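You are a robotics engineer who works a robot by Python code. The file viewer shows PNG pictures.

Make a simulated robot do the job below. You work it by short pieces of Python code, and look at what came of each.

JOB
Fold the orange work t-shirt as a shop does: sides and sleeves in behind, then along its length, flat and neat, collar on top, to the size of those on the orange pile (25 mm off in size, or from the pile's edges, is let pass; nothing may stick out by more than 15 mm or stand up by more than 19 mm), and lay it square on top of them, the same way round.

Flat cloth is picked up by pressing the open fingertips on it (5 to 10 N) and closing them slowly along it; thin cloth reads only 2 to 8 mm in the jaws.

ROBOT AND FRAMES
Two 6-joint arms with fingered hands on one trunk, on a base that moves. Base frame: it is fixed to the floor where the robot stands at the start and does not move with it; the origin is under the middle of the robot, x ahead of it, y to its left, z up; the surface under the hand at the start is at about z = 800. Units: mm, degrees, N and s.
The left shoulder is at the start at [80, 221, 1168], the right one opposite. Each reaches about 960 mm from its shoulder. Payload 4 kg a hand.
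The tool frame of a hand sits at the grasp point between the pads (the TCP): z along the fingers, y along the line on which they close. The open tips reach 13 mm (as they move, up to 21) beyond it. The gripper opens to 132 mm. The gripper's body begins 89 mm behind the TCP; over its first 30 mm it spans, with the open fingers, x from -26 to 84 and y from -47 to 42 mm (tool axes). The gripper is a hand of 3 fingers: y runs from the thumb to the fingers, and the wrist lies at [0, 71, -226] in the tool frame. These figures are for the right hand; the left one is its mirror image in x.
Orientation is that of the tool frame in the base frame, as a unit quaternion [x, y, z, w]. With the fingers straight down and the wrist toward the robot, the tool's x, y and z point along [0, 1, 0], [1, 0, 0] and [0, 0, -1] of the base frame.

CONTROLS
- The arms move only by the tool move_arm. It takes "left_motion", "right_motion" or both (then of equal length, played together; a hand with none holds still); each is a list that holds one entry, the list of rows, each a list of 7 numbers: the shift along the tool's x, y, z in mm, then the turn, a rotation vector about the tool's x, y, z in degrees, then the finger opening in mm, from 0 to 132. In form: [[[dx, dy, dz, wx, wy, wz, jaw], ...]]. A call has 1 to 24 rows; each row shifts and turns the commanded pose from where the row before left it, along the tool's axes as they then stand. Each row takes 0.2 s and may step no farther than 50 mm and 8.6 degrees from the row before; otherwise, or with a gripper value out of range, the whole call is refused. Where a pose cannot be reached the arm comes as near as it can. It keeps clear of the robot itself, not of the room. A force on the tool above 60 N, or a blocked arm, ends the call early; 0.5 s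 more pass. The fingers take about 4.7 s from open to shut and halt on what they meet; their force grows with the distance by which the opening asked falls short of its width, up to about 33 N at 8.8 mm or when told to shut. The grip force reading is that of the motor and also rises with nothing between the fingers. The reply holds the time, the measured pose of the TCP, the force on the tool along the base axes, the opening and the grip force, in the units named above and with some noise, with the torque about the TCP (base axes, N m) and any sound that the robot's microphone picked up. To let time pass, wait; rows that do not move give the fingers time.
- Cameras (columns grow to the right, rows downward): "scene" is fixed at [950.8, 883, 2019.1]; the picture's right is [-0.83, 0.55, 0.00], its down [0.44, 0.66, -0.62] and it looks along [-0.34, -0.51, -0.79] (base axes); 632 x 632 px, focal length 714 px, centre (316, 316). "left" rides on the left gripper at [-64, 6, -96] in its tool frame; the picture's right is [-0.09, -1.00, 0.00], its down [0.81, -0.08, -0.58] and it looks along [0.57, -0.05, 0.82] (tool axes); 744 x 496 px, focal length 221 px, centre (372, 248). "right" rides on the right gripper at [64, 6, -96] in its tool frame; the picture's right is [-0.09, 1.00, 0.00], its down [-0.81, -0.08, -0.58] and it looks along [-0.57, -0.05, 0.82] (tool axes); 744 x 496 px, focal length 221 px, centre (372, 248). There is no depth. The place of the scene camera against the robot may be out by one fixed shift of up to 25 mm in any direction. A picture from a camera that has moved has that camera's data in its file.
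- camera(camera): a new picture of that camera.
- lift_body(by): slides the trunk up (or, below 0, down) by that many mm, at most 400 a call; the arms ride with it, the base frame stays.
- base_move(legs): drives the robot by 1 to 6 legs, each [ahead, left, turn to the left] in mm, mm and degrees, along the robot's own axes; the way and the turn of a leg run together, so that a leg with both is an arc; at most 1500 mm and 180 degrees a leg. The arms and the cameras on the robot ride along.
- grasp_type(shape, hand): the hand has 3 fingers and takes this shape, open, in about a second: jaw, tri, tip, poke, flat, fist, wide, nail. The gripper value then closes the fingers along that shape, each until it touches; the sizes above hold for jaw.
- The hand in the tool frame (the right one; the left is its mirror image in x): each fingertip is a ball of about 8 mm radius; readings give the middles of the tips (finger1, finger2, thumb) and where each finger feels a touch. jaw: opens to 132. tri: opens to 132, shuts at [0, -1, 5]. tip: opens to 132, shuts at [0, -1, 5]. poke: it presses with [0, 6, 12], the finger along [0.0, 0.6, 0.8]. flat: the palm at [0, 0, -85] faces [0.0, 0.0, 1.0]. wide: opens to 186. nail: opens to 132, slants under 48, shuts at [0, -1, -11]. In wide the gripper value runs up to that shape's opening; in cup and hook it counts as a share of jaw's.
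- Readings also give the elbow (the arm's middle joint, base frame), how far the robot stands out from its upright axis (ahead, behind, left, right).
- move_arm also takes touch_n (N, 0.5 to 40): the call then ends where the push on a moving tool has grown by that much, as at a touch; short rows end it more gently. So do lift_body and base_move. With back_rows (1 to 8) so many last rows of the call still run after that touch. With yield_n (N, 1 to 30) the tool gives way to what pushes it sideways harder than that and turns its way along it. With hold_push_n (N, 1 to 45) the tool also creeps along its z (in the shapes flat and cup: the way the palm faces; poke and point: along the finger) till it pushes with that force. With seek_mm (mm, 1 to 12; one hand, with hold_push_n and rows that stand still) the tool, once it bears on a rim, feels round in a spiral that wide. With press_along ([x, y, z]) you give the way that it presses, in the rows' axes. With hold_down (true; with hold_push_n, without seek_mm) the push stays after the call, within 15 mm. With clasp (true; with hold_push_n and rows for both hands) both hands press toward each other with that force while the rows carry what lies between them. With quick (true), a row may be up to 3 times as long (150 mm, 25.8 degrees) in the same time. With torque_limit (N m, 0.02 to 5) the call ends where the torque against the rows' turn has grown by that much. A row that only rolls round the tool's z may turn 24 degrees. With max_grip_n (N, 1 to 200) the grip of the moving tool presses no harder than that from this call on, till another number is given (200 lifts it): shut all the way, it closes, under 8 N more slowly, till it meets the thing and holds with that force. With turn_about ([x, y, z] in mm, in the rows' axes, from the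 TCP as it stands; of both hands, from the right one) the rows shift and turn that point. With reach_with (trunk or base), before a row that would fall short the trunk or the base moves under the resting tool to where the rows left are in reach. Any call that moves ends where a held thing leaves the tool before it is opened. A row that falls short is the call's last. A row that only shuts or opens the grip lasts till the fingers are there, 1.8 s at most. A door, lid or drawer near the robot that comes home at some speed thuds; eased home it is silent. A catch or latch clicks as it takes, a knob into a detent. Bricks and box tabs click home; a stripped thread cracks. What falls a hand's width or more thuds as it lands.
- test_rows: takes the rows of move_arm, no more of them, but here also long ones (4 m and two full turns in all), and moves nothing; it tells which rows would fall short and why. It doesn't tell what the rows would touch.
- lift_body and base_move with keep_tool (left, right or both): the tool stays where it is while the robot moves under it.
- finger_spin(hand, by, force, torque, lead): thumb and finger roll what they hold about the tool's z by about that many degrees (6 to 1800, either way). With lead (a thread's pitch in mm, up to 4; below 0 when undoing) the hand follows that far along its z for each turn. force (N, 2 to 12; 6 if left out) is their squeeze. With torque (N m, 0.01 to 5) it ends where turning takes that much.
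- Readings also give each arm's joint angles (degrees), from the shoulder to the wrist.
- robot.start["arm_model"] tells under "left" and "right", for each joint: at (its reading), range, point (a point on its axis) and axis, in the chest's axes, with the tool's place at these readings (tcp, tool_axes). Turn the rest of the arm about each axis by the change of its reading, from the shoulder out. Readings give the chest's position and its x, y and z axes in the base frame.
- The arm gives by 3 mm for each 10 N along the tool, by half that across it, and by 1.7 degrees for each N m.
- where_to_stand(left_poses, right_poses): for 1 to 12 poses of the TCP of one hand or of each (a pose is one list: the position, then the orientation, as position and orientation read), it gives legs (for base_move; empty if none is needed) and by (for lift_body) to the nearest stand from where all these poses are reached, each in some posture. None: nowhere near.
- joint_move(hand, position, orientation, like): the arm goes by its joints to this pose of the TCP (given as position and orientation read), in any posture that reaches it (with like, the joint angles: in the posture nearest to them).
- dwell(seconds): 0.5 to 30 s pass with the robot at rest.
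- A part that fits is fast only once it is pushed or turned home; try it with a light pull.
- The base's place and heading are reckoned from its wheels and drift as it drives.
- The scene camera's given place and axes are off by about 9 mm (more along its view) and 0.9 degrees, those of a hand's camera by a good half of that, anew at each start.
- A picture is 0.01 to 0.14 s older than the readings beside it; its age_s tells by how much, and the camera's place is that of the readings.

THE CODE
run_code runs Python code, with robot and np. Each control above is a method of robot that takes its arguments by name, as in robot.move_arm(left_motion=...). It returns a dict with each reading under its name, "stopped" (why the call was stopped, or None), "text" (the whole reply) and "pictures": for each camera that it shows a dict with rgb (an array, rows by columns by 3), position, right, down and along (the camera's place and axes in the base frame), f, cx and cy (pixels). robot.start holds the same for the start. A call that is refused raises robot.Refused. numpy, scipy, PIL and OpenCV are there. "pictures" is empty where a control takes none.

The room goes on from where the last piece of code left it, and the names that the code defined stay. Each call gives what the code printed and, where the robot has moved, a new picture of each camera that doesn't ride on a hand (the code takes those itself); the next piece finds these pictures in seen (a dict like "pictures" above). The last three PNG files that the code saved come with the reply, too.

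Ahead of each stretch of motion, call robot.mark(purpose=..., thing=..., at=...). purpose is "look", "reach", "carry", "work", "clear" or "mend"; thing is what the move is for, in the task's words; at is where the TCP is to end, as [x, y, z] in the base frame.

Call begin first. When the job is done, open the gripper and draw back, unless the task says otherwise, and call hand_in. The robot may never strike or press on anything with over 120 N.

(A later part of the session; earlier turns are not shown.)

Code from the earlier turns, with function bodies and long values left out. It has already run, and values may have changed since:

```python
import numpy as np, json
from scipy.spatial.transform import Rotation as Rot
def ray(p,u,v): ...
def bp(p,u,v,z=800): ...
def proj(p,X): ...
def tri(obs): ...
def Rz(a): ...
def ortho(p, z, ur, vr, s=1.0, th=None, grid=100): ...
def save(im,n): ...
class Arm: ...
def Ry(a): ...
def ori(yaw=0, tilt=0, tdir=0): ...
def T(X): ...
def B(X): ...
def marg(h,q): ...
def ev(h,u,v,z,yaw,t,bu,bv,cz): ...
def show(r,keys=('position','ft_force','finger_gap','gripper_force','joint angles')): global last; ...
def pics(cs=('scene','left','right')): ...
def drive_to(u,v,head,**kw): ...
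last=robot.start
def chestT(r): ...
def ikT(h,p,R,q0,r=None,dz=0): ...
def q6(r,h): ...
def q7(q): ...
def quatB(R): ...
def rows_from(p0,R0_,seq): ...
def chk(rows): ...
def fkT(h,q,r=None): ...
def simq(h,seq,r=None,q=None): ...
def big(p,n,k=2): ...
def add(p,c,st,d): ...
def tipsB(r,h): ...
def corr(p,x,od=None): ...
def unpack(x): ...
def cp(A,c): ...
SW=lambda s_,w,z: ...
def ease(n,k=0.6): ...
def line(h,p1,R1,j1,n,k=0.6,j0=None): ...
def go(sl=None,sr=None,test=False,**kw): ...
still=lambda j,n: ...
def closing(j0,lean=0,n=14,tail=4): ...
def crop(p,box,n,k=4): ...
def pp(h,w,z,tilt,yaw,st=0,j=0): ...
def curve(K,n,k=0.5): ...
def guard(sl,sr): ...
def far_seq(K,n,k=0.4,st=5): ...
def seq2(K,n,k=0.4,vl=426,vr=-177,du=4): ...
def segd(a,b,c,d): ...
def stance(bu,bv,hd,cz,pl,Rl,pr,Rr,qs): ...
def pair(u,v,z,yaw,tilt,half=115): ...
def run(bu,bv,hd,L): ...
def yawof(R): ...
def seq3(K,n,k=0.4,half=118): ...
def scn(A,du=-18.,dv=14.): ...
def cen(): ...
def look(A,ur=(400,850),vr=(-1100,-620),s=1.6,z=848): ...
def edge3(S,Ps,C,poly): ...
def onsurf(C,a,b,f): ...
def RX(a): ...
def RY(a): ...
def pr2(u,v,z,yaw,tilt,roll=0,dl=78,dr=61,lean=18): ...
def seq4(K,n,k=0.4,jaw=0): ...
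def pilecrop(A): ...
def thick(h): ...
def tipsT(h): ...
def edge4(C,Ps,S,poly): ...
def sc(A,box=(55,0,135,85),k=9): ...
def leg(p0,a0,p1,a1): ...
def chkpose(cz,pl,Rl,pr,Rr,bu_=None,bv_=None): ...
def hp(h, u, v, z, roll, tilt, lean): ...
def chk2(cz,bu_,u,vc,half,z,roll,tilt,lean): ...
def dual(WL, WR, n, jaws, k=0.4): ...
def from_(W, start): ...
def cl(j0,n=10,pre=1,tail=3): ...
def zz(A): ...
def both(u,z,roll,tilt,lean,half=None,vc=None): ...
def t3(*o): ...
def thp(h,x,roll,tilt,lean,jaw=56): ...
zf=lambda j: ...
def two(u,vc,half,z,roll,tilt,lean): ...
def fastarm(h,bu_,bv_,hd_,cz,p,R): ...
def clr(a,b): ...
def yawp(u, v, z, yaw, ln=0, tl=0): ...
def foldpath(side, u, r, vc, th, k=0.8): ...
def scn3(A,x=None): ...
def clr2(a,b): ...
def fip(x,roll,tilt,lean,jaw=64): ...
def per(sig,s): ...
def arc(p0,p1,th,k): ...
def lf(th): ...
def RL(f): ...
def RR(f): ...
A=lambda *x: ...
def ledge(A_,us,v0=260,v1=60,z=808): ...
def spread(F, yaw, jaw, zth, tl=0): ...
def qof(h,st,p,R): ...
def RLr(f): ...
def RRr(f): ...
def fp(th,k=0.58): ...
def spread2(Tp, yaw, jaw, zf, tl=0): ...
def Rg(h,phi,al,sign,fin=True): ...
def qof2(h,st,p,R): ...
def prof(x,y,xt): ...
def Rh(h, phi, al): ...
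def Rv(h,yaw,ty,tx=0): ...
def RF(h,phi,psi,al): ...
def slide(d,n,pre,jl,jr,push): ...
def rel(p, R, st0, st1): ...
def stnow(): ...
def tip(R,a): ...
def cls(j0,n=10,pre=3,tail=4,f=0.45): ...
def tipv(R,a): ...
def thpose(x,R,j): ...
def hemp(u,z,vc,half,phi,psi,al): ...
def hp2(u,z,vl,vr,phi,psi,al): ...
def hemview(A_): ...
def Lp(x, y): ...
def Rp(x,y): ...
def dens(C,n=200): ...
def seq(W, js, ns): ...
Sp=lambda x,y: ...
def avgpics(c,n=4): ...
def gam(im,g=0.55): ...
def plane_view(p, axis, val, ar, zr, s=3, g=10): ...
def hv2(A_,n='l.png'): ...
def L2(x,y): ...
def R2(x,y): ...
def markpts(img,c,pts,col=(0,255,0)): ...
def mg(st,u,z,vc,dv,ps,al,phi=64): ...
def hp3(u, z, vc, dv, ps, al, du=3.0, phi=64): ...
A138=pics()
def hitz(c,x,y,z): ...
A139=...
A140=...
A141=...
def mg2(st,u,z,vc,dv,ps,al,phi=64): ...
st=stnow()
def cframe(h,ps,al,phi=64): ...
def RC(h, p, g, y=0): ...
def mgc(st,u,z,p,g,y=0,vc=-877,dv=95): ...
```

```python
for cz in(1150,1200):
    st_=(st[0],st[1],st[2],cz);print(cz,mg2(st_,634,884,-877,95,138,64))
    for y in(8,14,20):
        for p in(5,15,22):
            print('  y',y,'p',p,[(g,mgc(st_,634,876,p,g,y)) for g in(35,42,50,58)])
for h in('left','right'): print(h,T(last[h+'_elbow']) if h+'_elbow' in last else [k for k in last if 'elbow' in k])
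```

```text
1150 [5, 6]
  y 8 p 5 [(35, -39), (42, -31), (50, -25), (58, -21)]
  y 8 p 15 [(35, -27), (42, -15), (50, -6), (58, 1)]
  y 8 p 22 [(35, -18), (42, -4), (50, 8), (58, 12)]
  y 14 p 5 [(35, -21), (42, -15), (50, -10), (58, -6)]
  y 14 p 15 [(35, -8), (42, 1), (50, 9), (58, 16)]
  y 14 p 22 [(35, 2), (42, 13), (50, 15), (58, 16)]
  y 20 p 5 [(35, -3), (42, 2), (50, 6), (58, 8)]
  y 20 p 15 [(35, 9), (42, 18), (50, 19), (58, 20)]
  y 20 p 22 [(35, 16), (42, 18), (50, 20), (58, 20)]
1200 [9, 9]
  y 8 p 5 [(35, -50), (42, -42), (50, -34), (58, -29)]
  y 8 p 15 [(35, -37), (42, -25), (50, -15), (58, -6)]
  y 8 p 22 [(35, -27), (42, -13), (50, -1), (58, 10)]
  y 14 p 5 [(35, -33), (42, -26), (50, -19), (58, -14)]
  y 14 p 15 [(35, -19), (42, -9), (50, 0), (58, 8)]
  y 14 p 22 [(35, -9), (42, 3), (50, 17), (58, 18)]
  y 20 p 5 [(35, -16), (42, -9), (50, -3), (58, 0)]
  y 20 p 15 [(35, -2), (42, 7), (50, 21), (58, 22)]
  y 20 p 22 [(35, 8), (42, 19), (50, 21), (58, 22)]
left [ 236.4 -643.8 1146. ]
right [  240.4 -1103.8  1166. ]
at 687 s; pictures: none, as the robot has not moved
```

```python
print('card top near corner',t3((cp(A139,'left'),380,135),(cp(A139,'right'),1296-744,287)))
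print('card base front',t3((cp(A140,'left'),514,53),(cp(A140,'right'),1358-744,302)))
print('card base back',t3((cp(A140,'left'),433,6),(cp(A140,'right'),1402-744,192)))
print('pile neck L',t3((cp(A141,'left'),690/2,266/2),(cp(A141,'right'),505/2,108/2)))
print('pile neck R',t3((cp(A141,'left'),1022/2,96/2),(cp(A141,'right'),828/2,290/2)))
st_=(st[0],st[1],st[2],1175)
for h,s in(('left',1),('right',-1)):
    p=A(634,-877+s*95,876);R=RC(h,20,46,17);print(h,qof2(h,st_,p,R),'wrist',(p+R@A(0,71,-226)).round(),np.round(fastarm(h,st_[0],st_[1],st_[2],st_[3],p,R)[-1]) if 0 else '')
    print(fastarm(h,st_[0],st_[1],st_[2],st_[3],p,R))
```

```text
card top near corner (array([  842.5, -1184.7,  1087. ]), [array([0.6, 0.9]), array([ 1.1, -1. ])])
card base front (array([  702.7, -1186.2,   821. ]), [array([-0., -0.]), array([-0.1,  0.1])])
card base back (array([  891.7, -1188.4,   822.7]), [array([0. , 0.2]), array([ 0.2, -0.2])])
pile neck L (array([ 705.8, -803.9,  841.5]), [array([-0.7, -1.5]), array([-0.2,  1.5])])
pile neck R (array([ 704.5, -952.6,  841.7]), [array([-0.3, -2.3]), array([-1.1,  2.1])])
left (17, [8.0, 55.0, 43.0, 82.0, -98.0, 96.0]) wrist [ 635. -581. 1001.] 
(np.float64(8.852550561497651), [array([ -33.4, -649. , 1175. ]), array([ 293.1, -615.6,  991.6]), array([ 635.2, -580.7, 1000.8]), array([ 634., -782.,  876.])])
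right (17, [5.0, 61.0, 31.0, 81.0, -98.0, 90.0]) wrist [  635. -1173.  1001.] 
(np.float64(0.3641723917208992), [array([  -49.7, -1092.7,  1175. ]), array([  294.8, -1133.2,  1029.8]), array([  635.2, -1173.3,  1000.8]), array([ 634., -972.,  876.])])
at 687 s; pictures: none, as the robot has not moved
```

```python
robot.mark(purpose='carry',thing='folded orange work t-shirt: lay the shoulders down on the pile',at=B(A(634,-782,874)).tolist())
r=robot.lift_body(by=-232,keep_tool='both');show(r)
st=stnow()
W={h:[(A(634+s*.5,-877+s*96,875),RC(h,20,47,17))] for h,s in(('left',1),('right',-1))}
sl,sr=dual(W['left'],W['right'],12,0,k=0.5)
print([qof2('left',st,*s_[:2])[0] for s_ in sl[::2]+sl[-1:]],[qof2('right',st,*s_[:2])[0] for s_ in sr[::2]+sr[-1:]])
if guard(sl,sr):
    go(sl,sr)
    A142=pics()
    cl_,cr_,cs_=cp(A142,'left'),cp(A142,'right'),scn3(A142)
    big(A142['left'],'l.png',2);big(A142['right'],'r.png',2);crop(A142['scene'],(110,0,310,110),'s.png',6)
```

```text
t 690.8 stopped None base [-447.7, -752.9, -25.1] chest [-442.8, -755.0, 1183.7]
  left T [ 634.9 -782.   884.3] F [-2.3 -1.1 -1.6] gap 15.0 gf 32.7 q [3.3, 42.4, 0.0, 76.2, 59.7, -108.2, 65.5]
  right T [ 633.3 -972.   884.8] F [-1.3  1.8  1.4] gap 8.2 gf 33.0 q [0.6, 44.5, 0.0, 72.1, 59.7, -108.0, 63.1]
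[8, 9, 10, 13, 15, 17, 18] [8, 9, 11, 13, 15, 17, 18]
t 694.4 stopped None base [-447.8, -752.8, -25.1] chest [-442.1, -755.2, 1183.8]
  left T [ 635.3 -780.1  875. ] F [-1.3  0.1 -1. ] gap 14.1 gf 33.3 q [7.9, 52.7, 0.0, 46.7, 81.2, -97.7, 97.6]
  right T [ 634.5 -974.   874.5] F [-1.2  2.9  2.4] gap 7.8 gf 32.6 q [4.9, 57.4, 0.0, 37.7, 80.2, -98.0, 93.2]
at 695 s; pictures: scene, l.png, r.png, s.png
```

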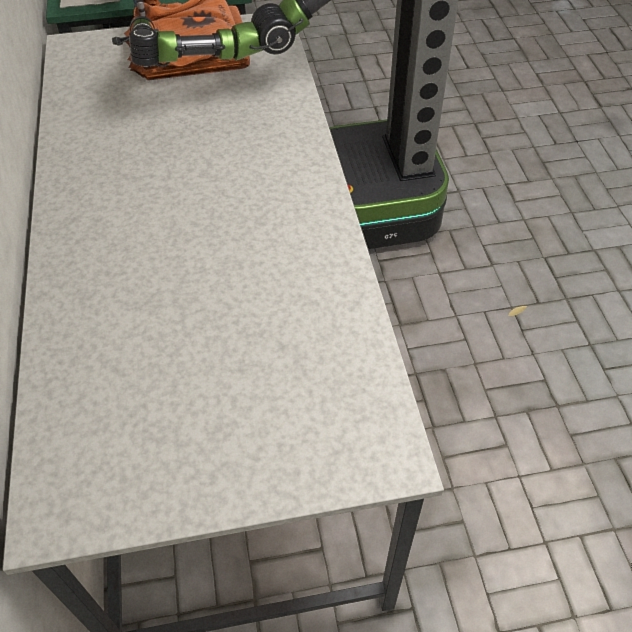

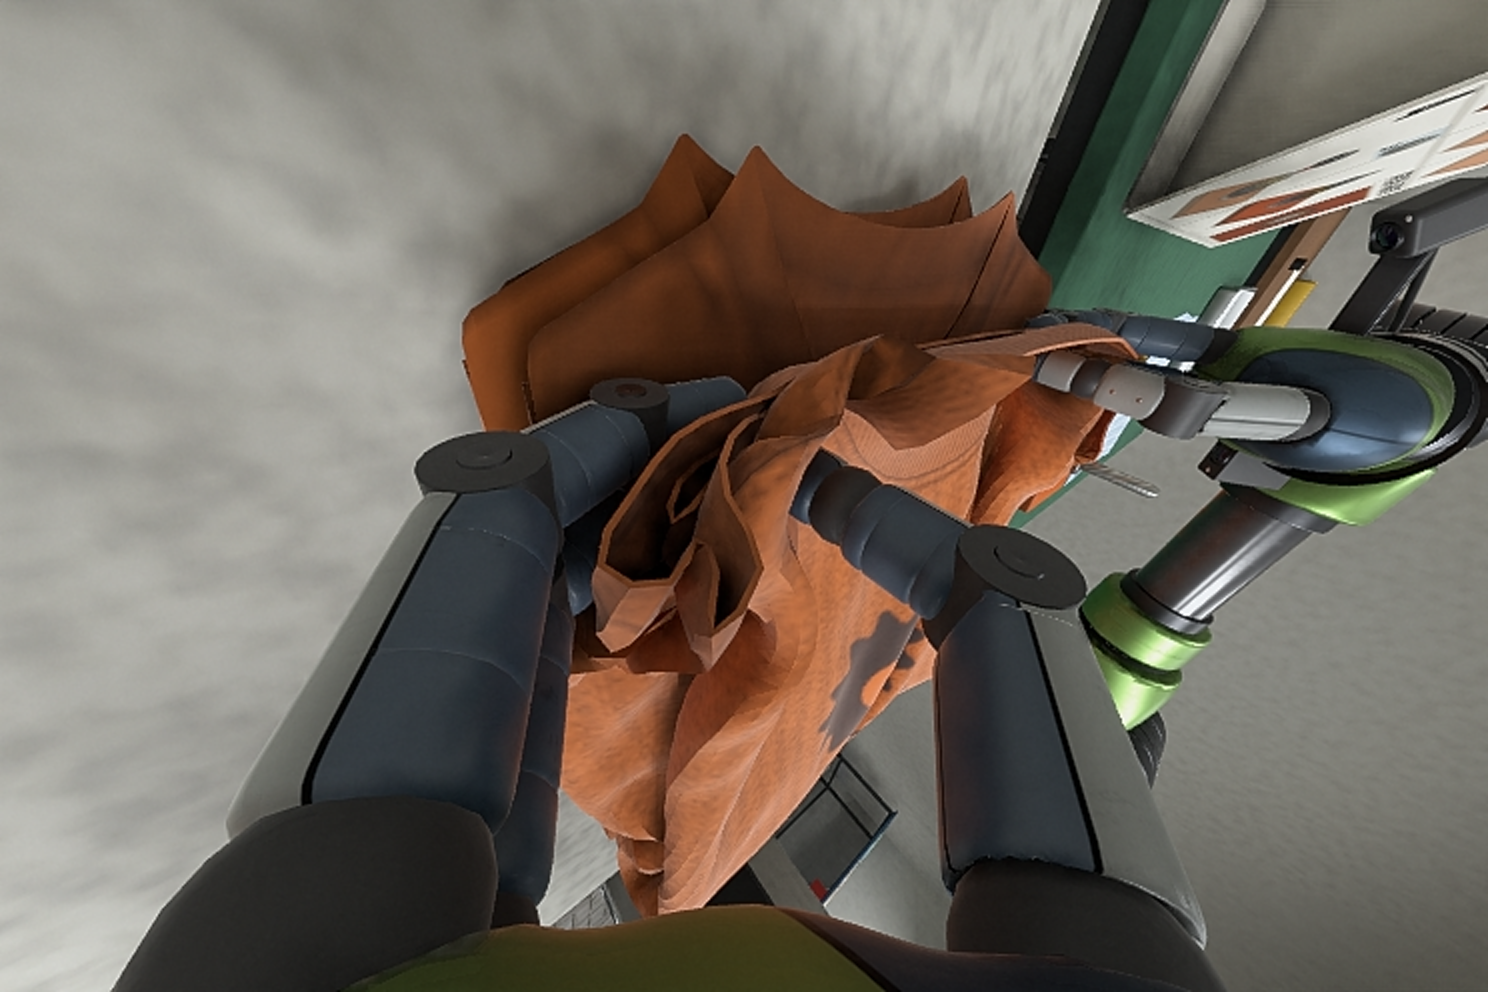

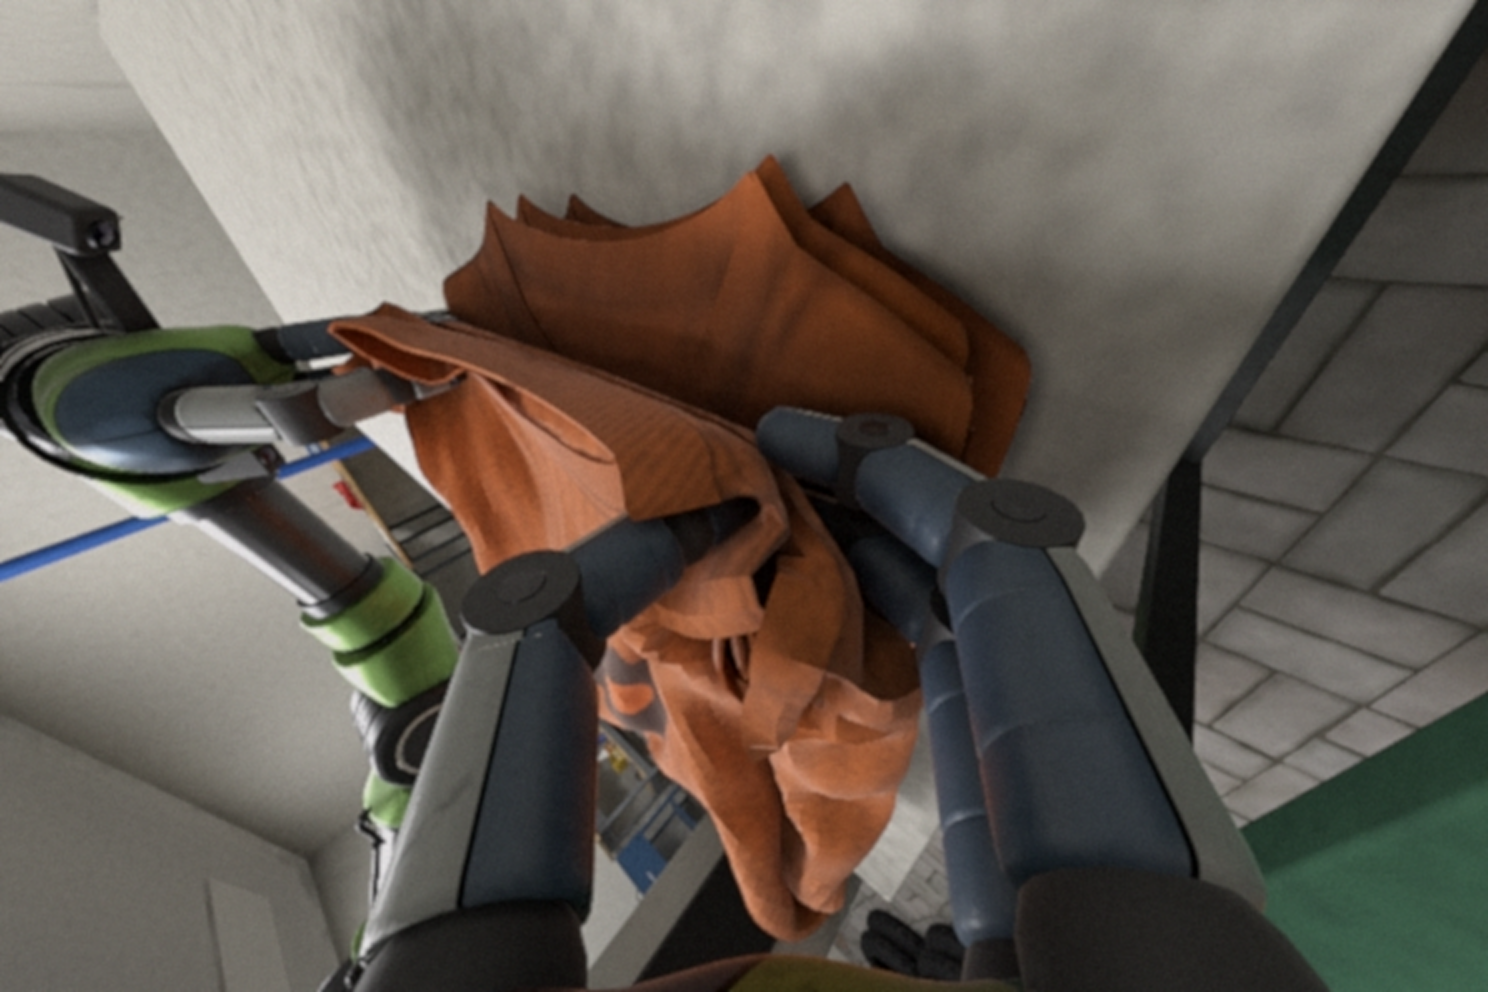

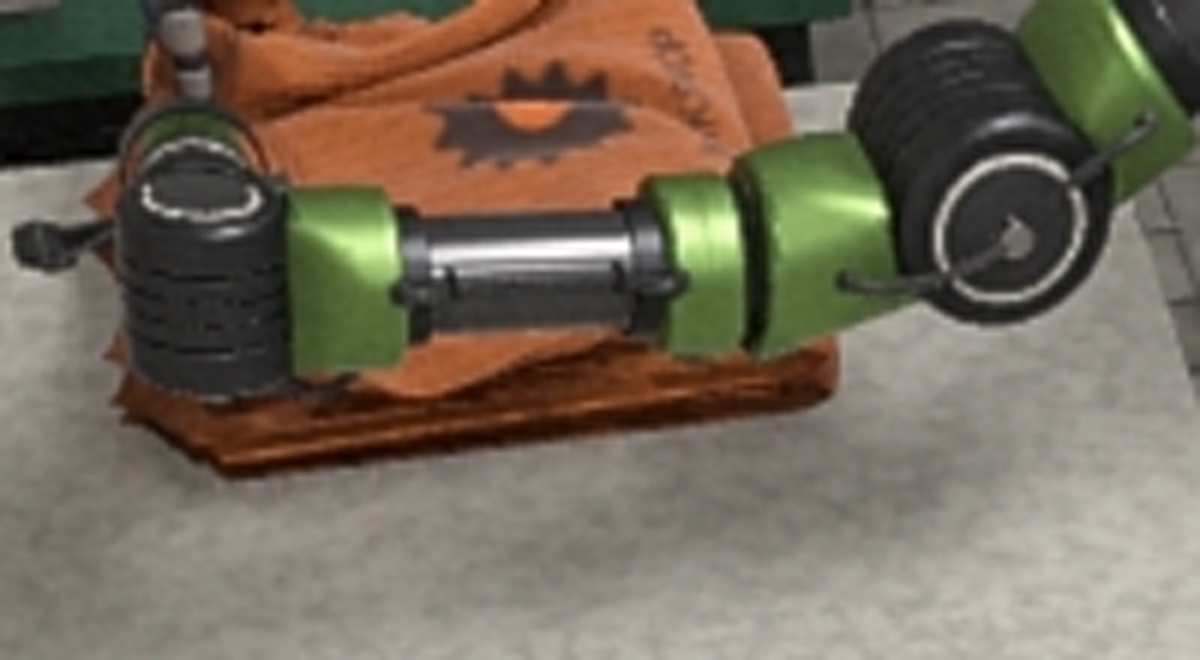

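```python
def fpose(F,R,j): return (np.array(F,float)-R@A(0,j/2+8.5,4.8),R)
W={};JS={}
for h,s,j in(('left',1,31),('right',-1,27)):
    t=tipsT(h);F=(t[0]+t[1])/2;print(np.round(t))
    F=F+A(0,0,1.5)
    W[h]=[fpose(F+A(2,s*2,0),RC(h,20,48,19),j),fpose(F+A(24,s*18,0),RC(h,20,52,28),j),fpose(F+A(42,s*45,0),RC(h,20,56,36),j)];JS[h]=[last[h+'_finger_gap'],j,j,j]
sl,sr=seq(W,JS,[5,6,6])
print([qof2('left',st,*s_[:2])[0] for s_ in sl[::2]+sl[-1:]],[qof2('right',st,*s_[:2])[0] for s_ in sr[::2]+sr[-1:]])
p,R,_=sr[-1];print(p,(p+R@A(0,71,-226)).round(),(p+R@A(64,6,-96)).round(),[(p+R@A(x,y,4.5)).round() for x,y in((12,22),(-12,22),(0,-22))])
print(guard(sl,sr))
```

```text
[[ 648. -775.  867.]
 [ 623. -774.  866.]
 [ 636. -786.  880.]]
[[ 647. -978.  867.]
 [ 623. -977.  868.]
 [ 635. -970.  879.]]
[18, 19, 20, 23, 25, 28, 30, 32, 34, 34] [18, 19, 20, 23, 26, 28, 30, 33, 34, 34]
[  683.5 -1007.7   884.6] [  622. -1176.  1039.] [  725. -1084.   961.] [array([  688., -1027.,   869.]), array([  666., -1018.,   870.]), array([ 692., -988.,  892.])]
True
at 696 s; pictures: scene
```

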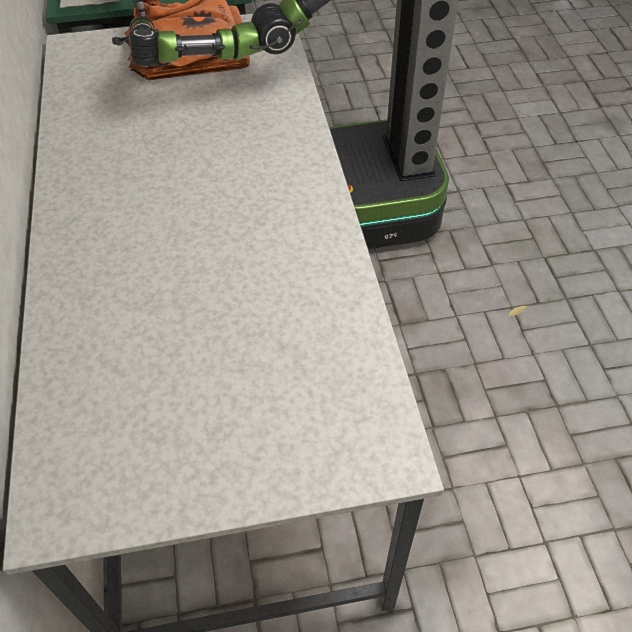

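```python
robot.mark(purpose='clear',thing='folded orange work t-shirt: let go, brushing the collar forward',at=B(sl[-1][0]).tolist())
go(sl,sr)
A143=pics()
big(A143['left'],'l.png',2);big(A143['right'],'r.png',2);crop(A143['scene'],(110,0,310,110),'s.png',6)
```

```text
t 699.6 stopped None base [-447.7, -752.9, -25.1] chest [-441.9, -755.3, 1183.8]
  left T [ 684.5 -745.4  884.2] F [ 0.  -0.1 -3.2] gap 30.4 gf 0.1 q [8.3, 50.3, 0.0, 57.4, 68.0, -81.8, 113.3]
  right T [  683.1 -1008.    884.2] F [-0.9  0.5 -0.2] gap 25.8 gf 0.0 q [5.4, 53.8, 0.0, 50.6, 68.9, -81.5, 109.9]
at 700 s; pictures: scene, l.png, r.png, s.png
```

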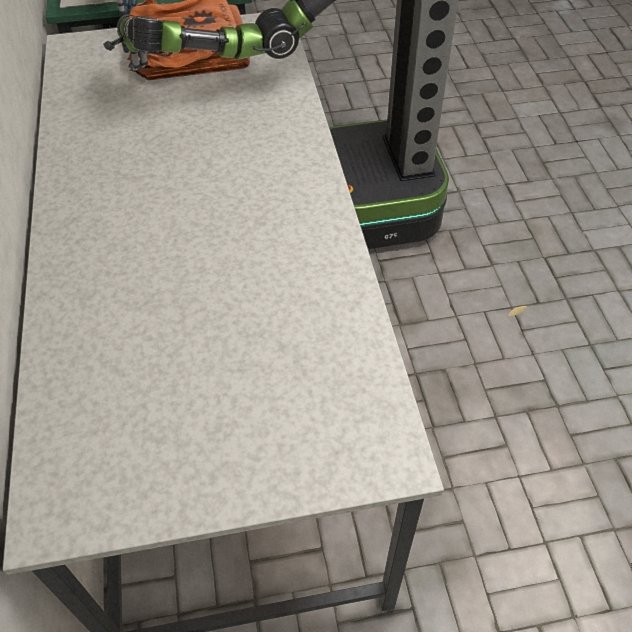

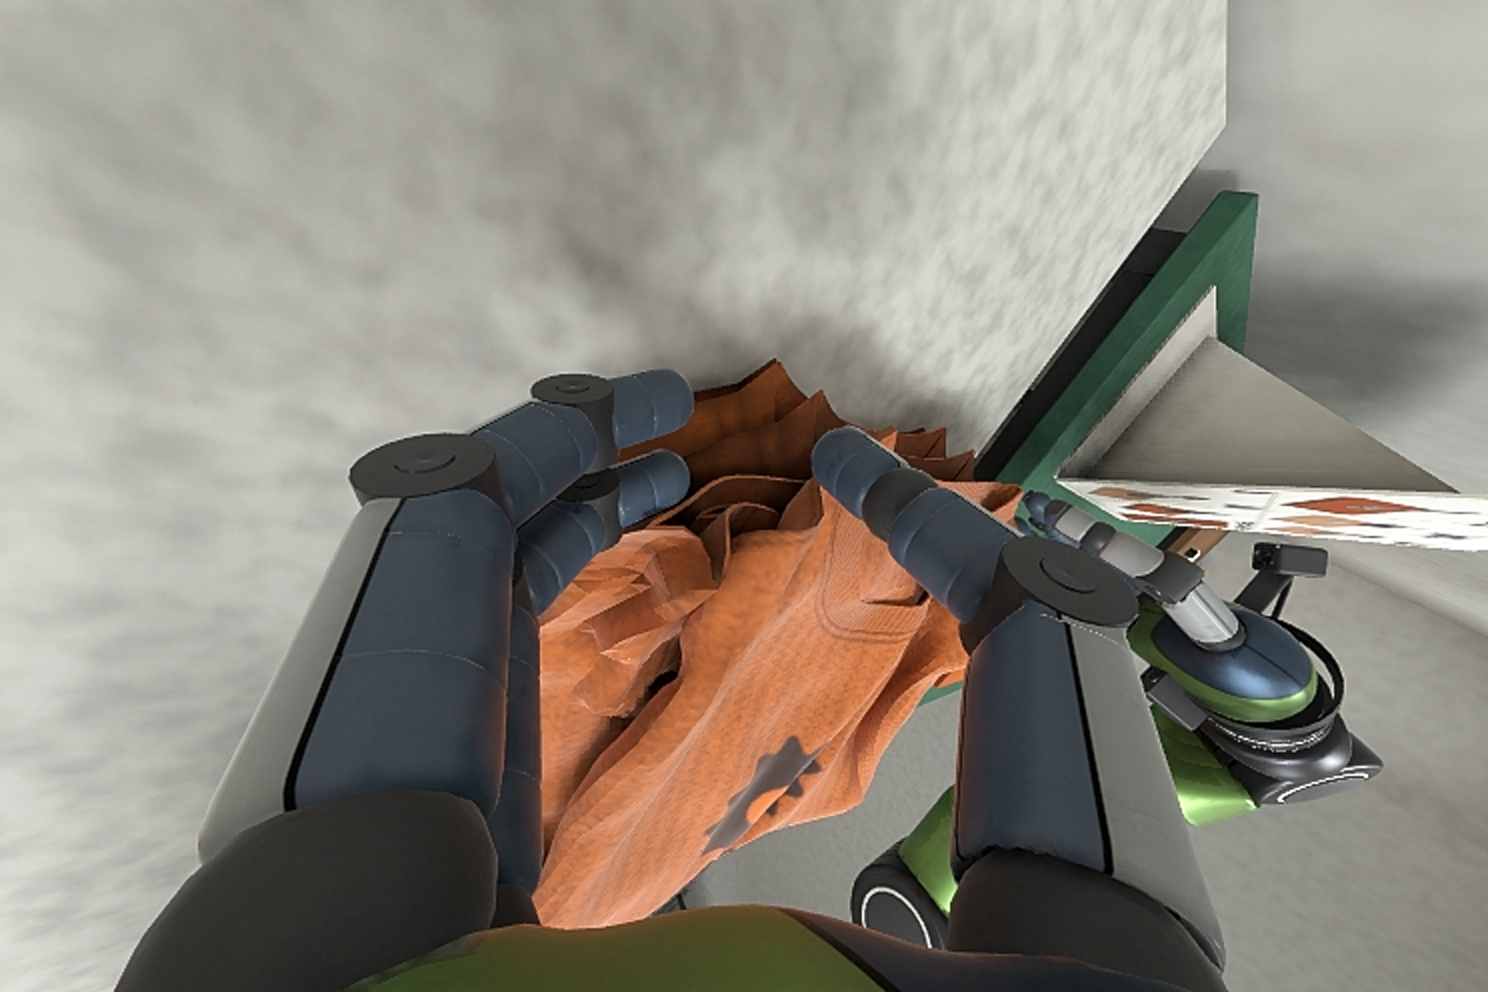

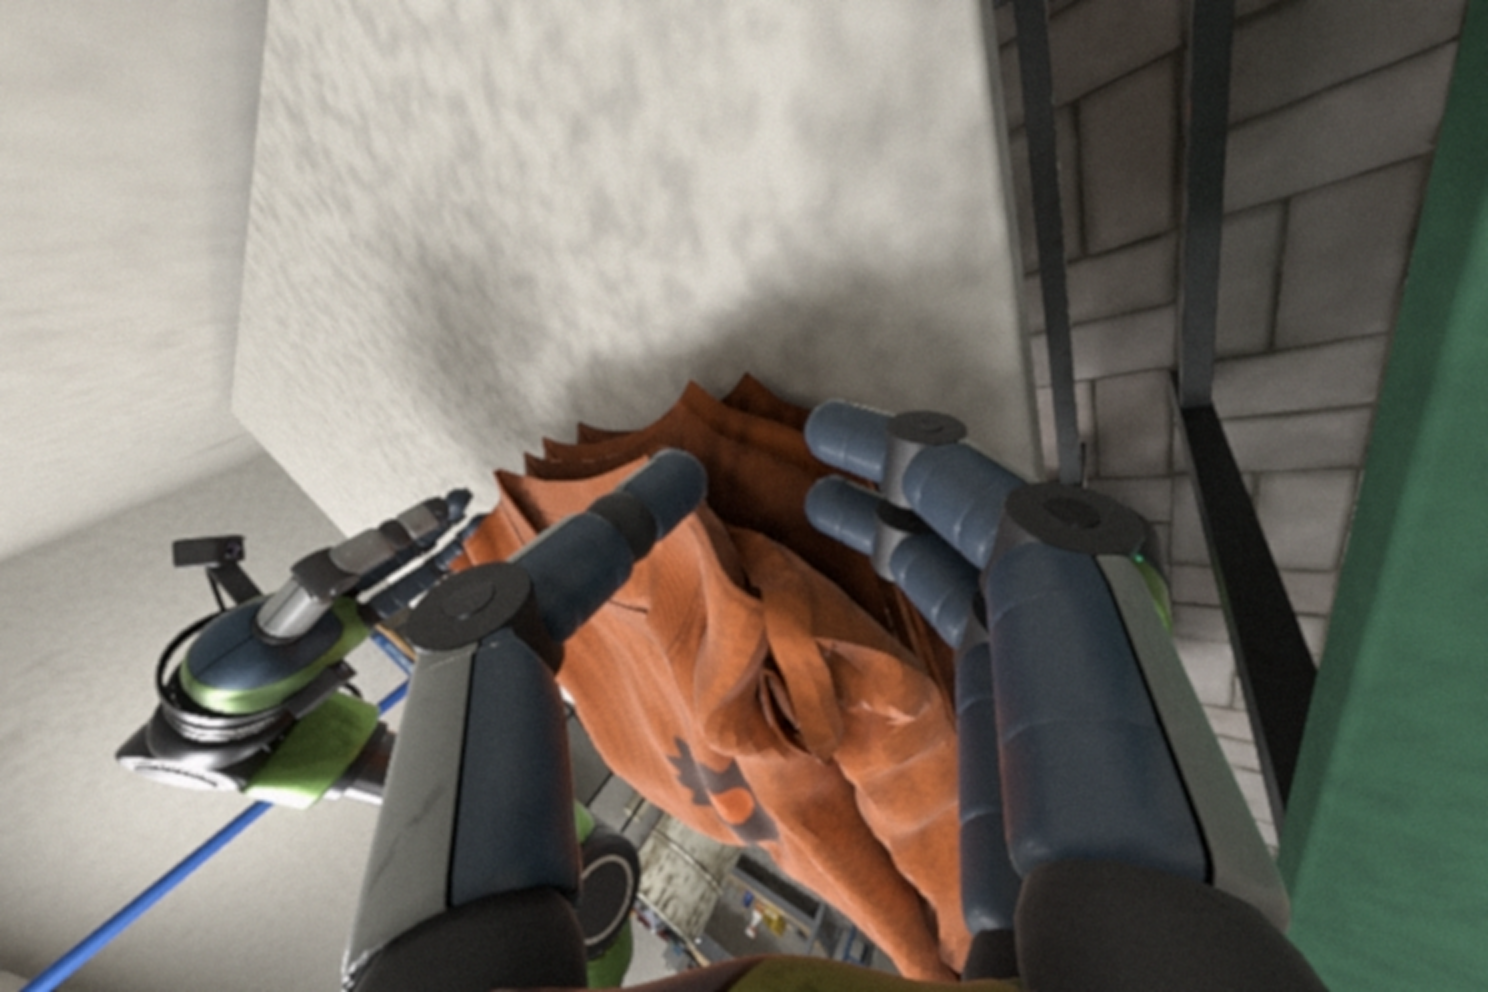

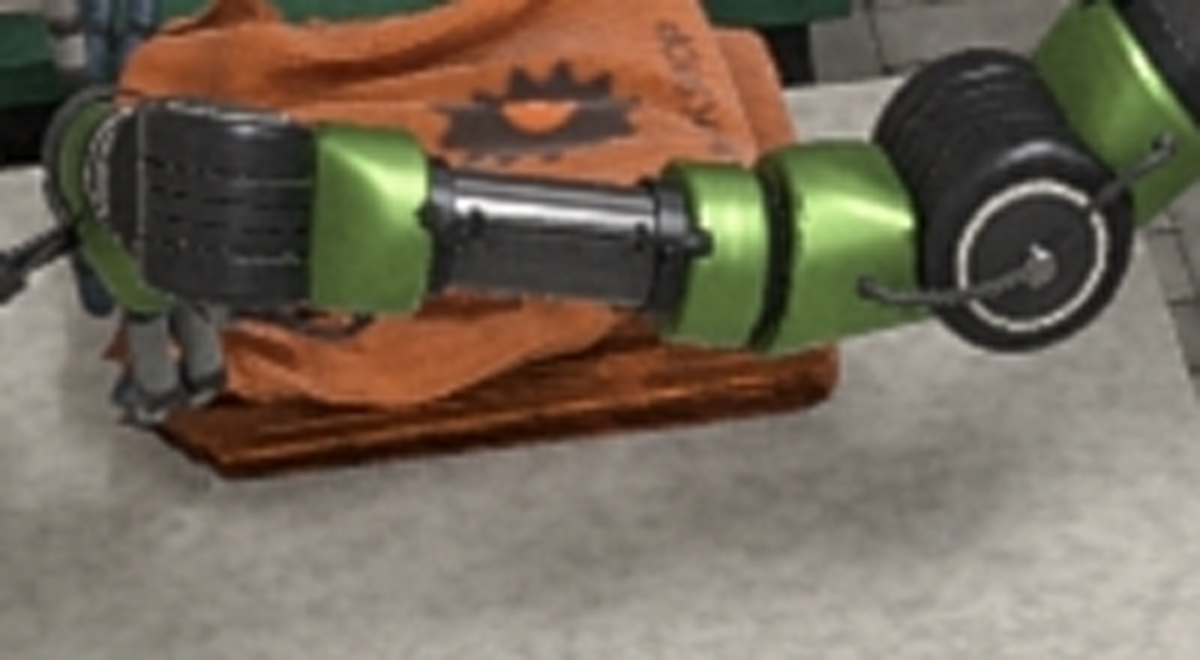

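```python
robot.mark(purpose='clear',thing='hands up from the folded shirt',at=B(A(684,-745,1064)).tolist())
show(robot.lift_body(by=180))
A144=pics()
cl_,cr_,cs_=cp(A144,'left'),cp(A144,'right'),scn3(A144)
print(T(cl_['position']),T(cr_['position']))
save(np.hstack([ortho(cl_,868,(310,740),(-1070,-680),2.4,grid=50),ortho(cr_,868,(310,740),(-1070,-680),2.4,grid=50)]),'o.png');crop(A144['scene'],(110,0,310,110),'s.png',6)
```

```text
t 702.6 stopped None base [-447.7, -752.9, -25.1] chest [-440.8, -755.8, 1360.5]
  left T [ 685.1 -745.6 1063.5] F [-0.2 -0.3 -3.4] gap 30.4 gf 0.0 q [8.3, 50.3, 0.0, 57.8, 67.9, -81.9, 113.7]
  right T [  684.  -1007.5  1063.2] F [-1.1  1.  -0.5] gap 25.8 gf 0.0 q [5.3, 53.9, 0.0, 50.9, 68.8, -81.6, 110.2]
[ 717.8 -669.1 1142. ] [  726.5 -1081.7  1141.3]
at 703 s; pictures: scene, o.png, s.png
```

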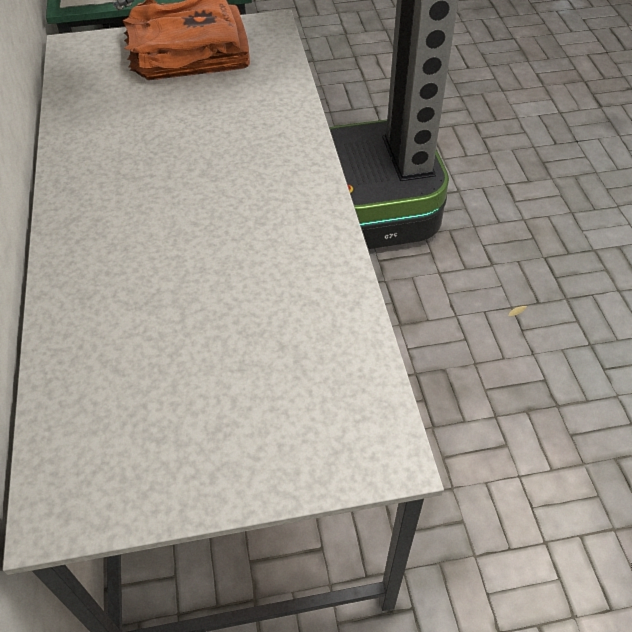

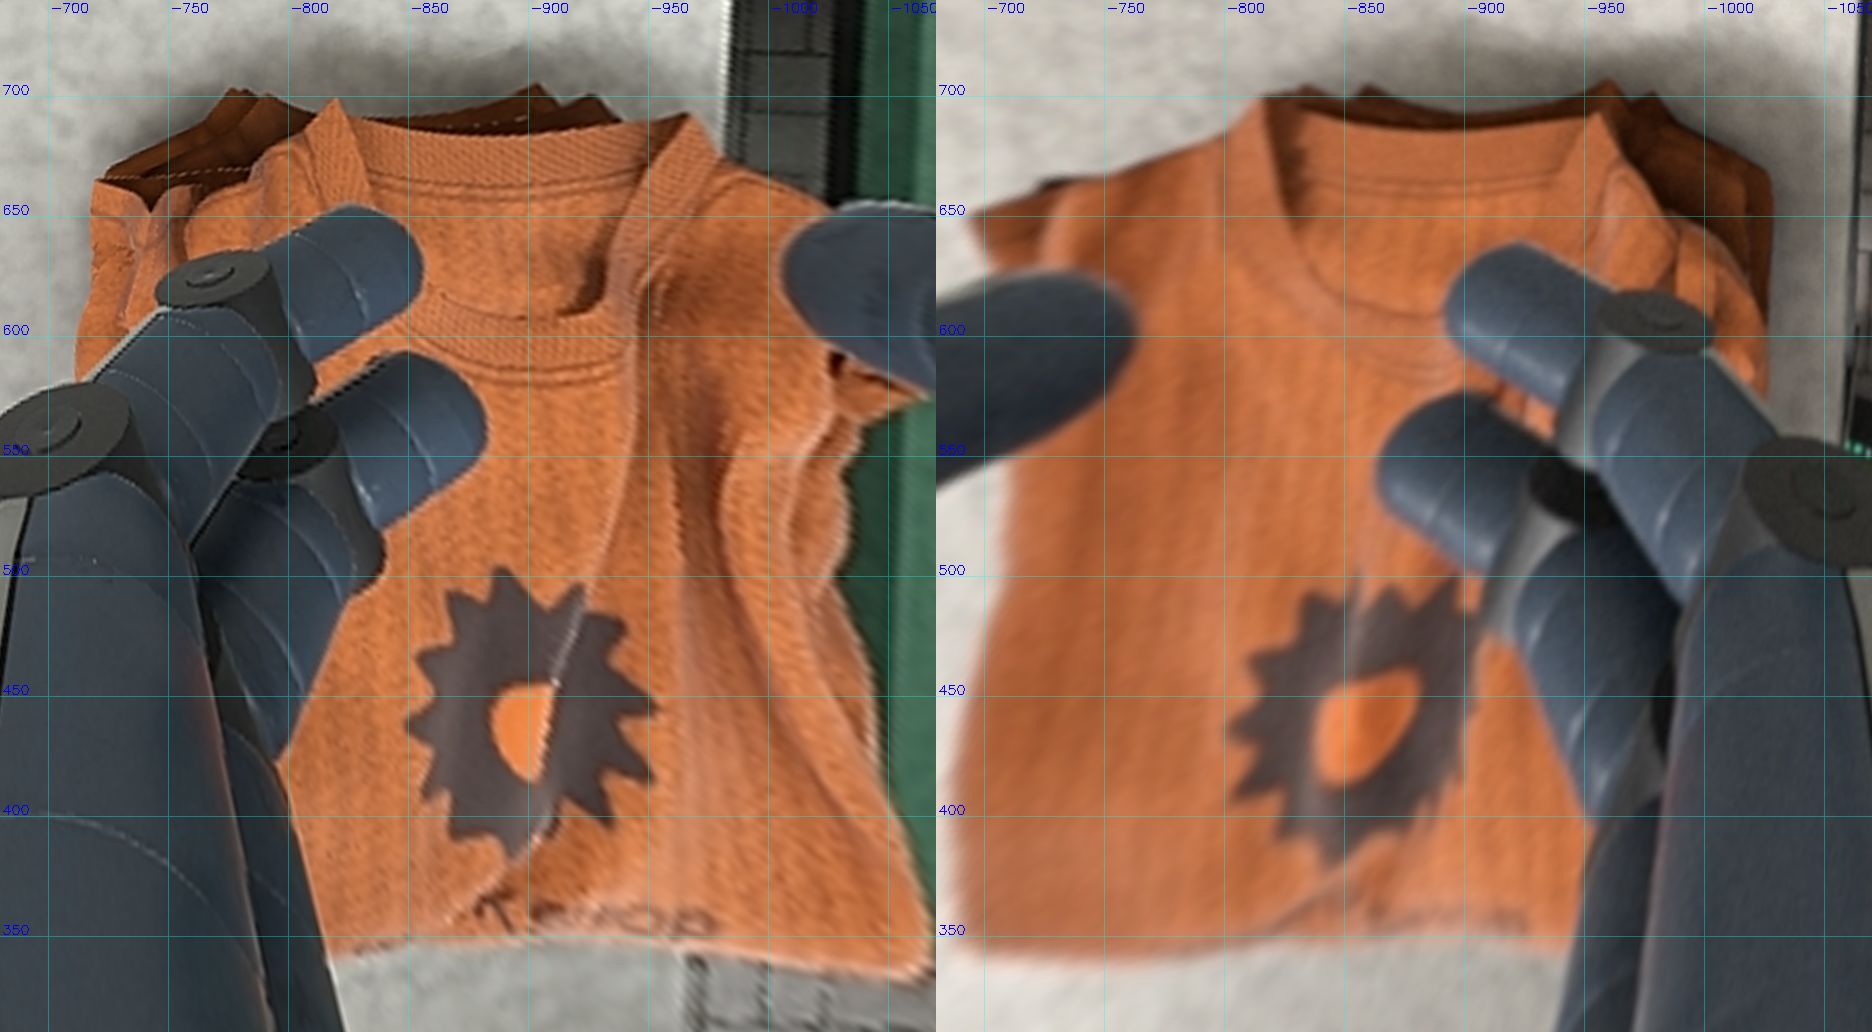

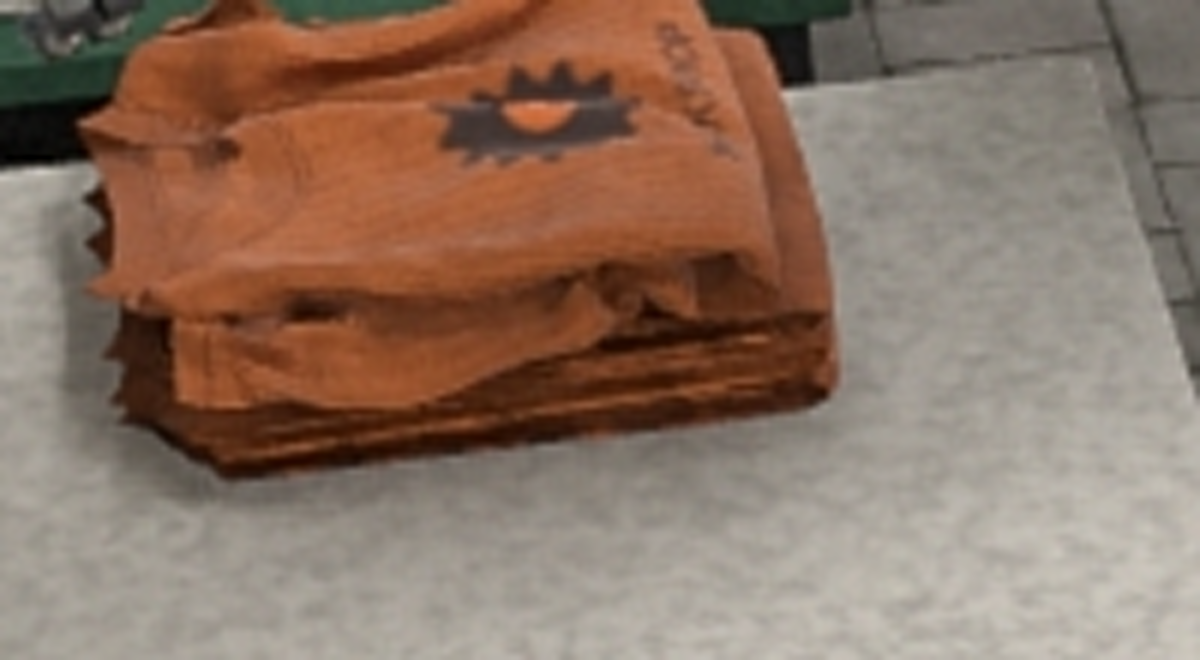

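```python
robot.mark(purpose='look',thing='folded shirt on the pile',at=B(A(640,-765,1060)).tolist())
st=stnow()
W={h:[(A(630,-877+s*112,1050),RC(h,30,72,30))] for h,s in(('left',1),('right',-1))}
sl,sr=seq(W,[30,132],[18])
print([qof2('left',st,*s_[:2])[0] for s_ in sl[::4]+sl[-1:]],[qof2('right',st,*s_[:2])[0] for s_ in sr[::4]+sr[-1:]])
for h,S_ in(('left',sl),('right',sr)):
    p,R,_=S_[-1];print([(p+R@A(x,y,4.5)).round() for x,y in((0,74),(0,-75))])
print(guard(sl,sr))
```

```text
[34, 32, 31, 29, 27, 27] [34, 33, 31, 30, 28, 28]
[array([ 606., -699., 1026.]), array([ 656., -834., 1066.])]
[array([  606., -1055.,  1026.]), array([ 656., -920., 1066.])]
True
at 703 s; pictures: scene
```

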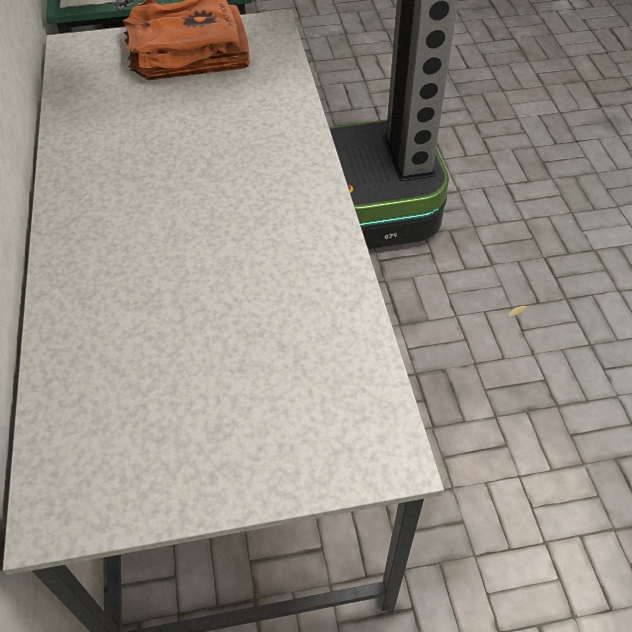

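```python
W={h:[(A(625,-877+s*125,1020),RC(h,22,68,22))] for h,s in(('left',1),('right',-1))}
sl,sr=seq(W,[30,132],[19])
if guard(sl,sr):
    go(sl,sr)
    A145=pics()
    cl_,cr_,cs_=cp(A145,'left'),cp(A145,'right'),scn3(A145)
    print(T(cl_['position']),T(cr_['position']))
    save(np.hstack([ortho(cl_,870,(310,740),(-1070,-680),2.4,grid=50),ortho(cr_,870,(310,740),(-1070,-680),2.4,grid=50)]),'o.png')
    big(A145['left'],'l.png',2);big(A145['right'],'r.png',2)
```

```text
t 706.9 stopped None base [-447.7, -752.9, -25.1] chest [-441.4, -755.6, 1360.6]
  left T [ 624.1 -752.2 1020.2] F [-0.3  0.4 -2.2] gap 131.0 gf 0.2 q [5.7, 45.2, 0.0, 65.6, 60.0, -94.0, 114.1]
  right T [  624.2 -1002.2  1020.8] F [-0.3  0.5 -0.7] gap 130.9 gf 0.0 q [2.9, 47.9, 0.0, 60.7, 59.9, -93.2, 111.7]
[ 674.2 -698.4 1107.8] [  682.3 -1052.5  1107.7]
at 707 s; pictures: scene, o.png, l.png, r.png
```

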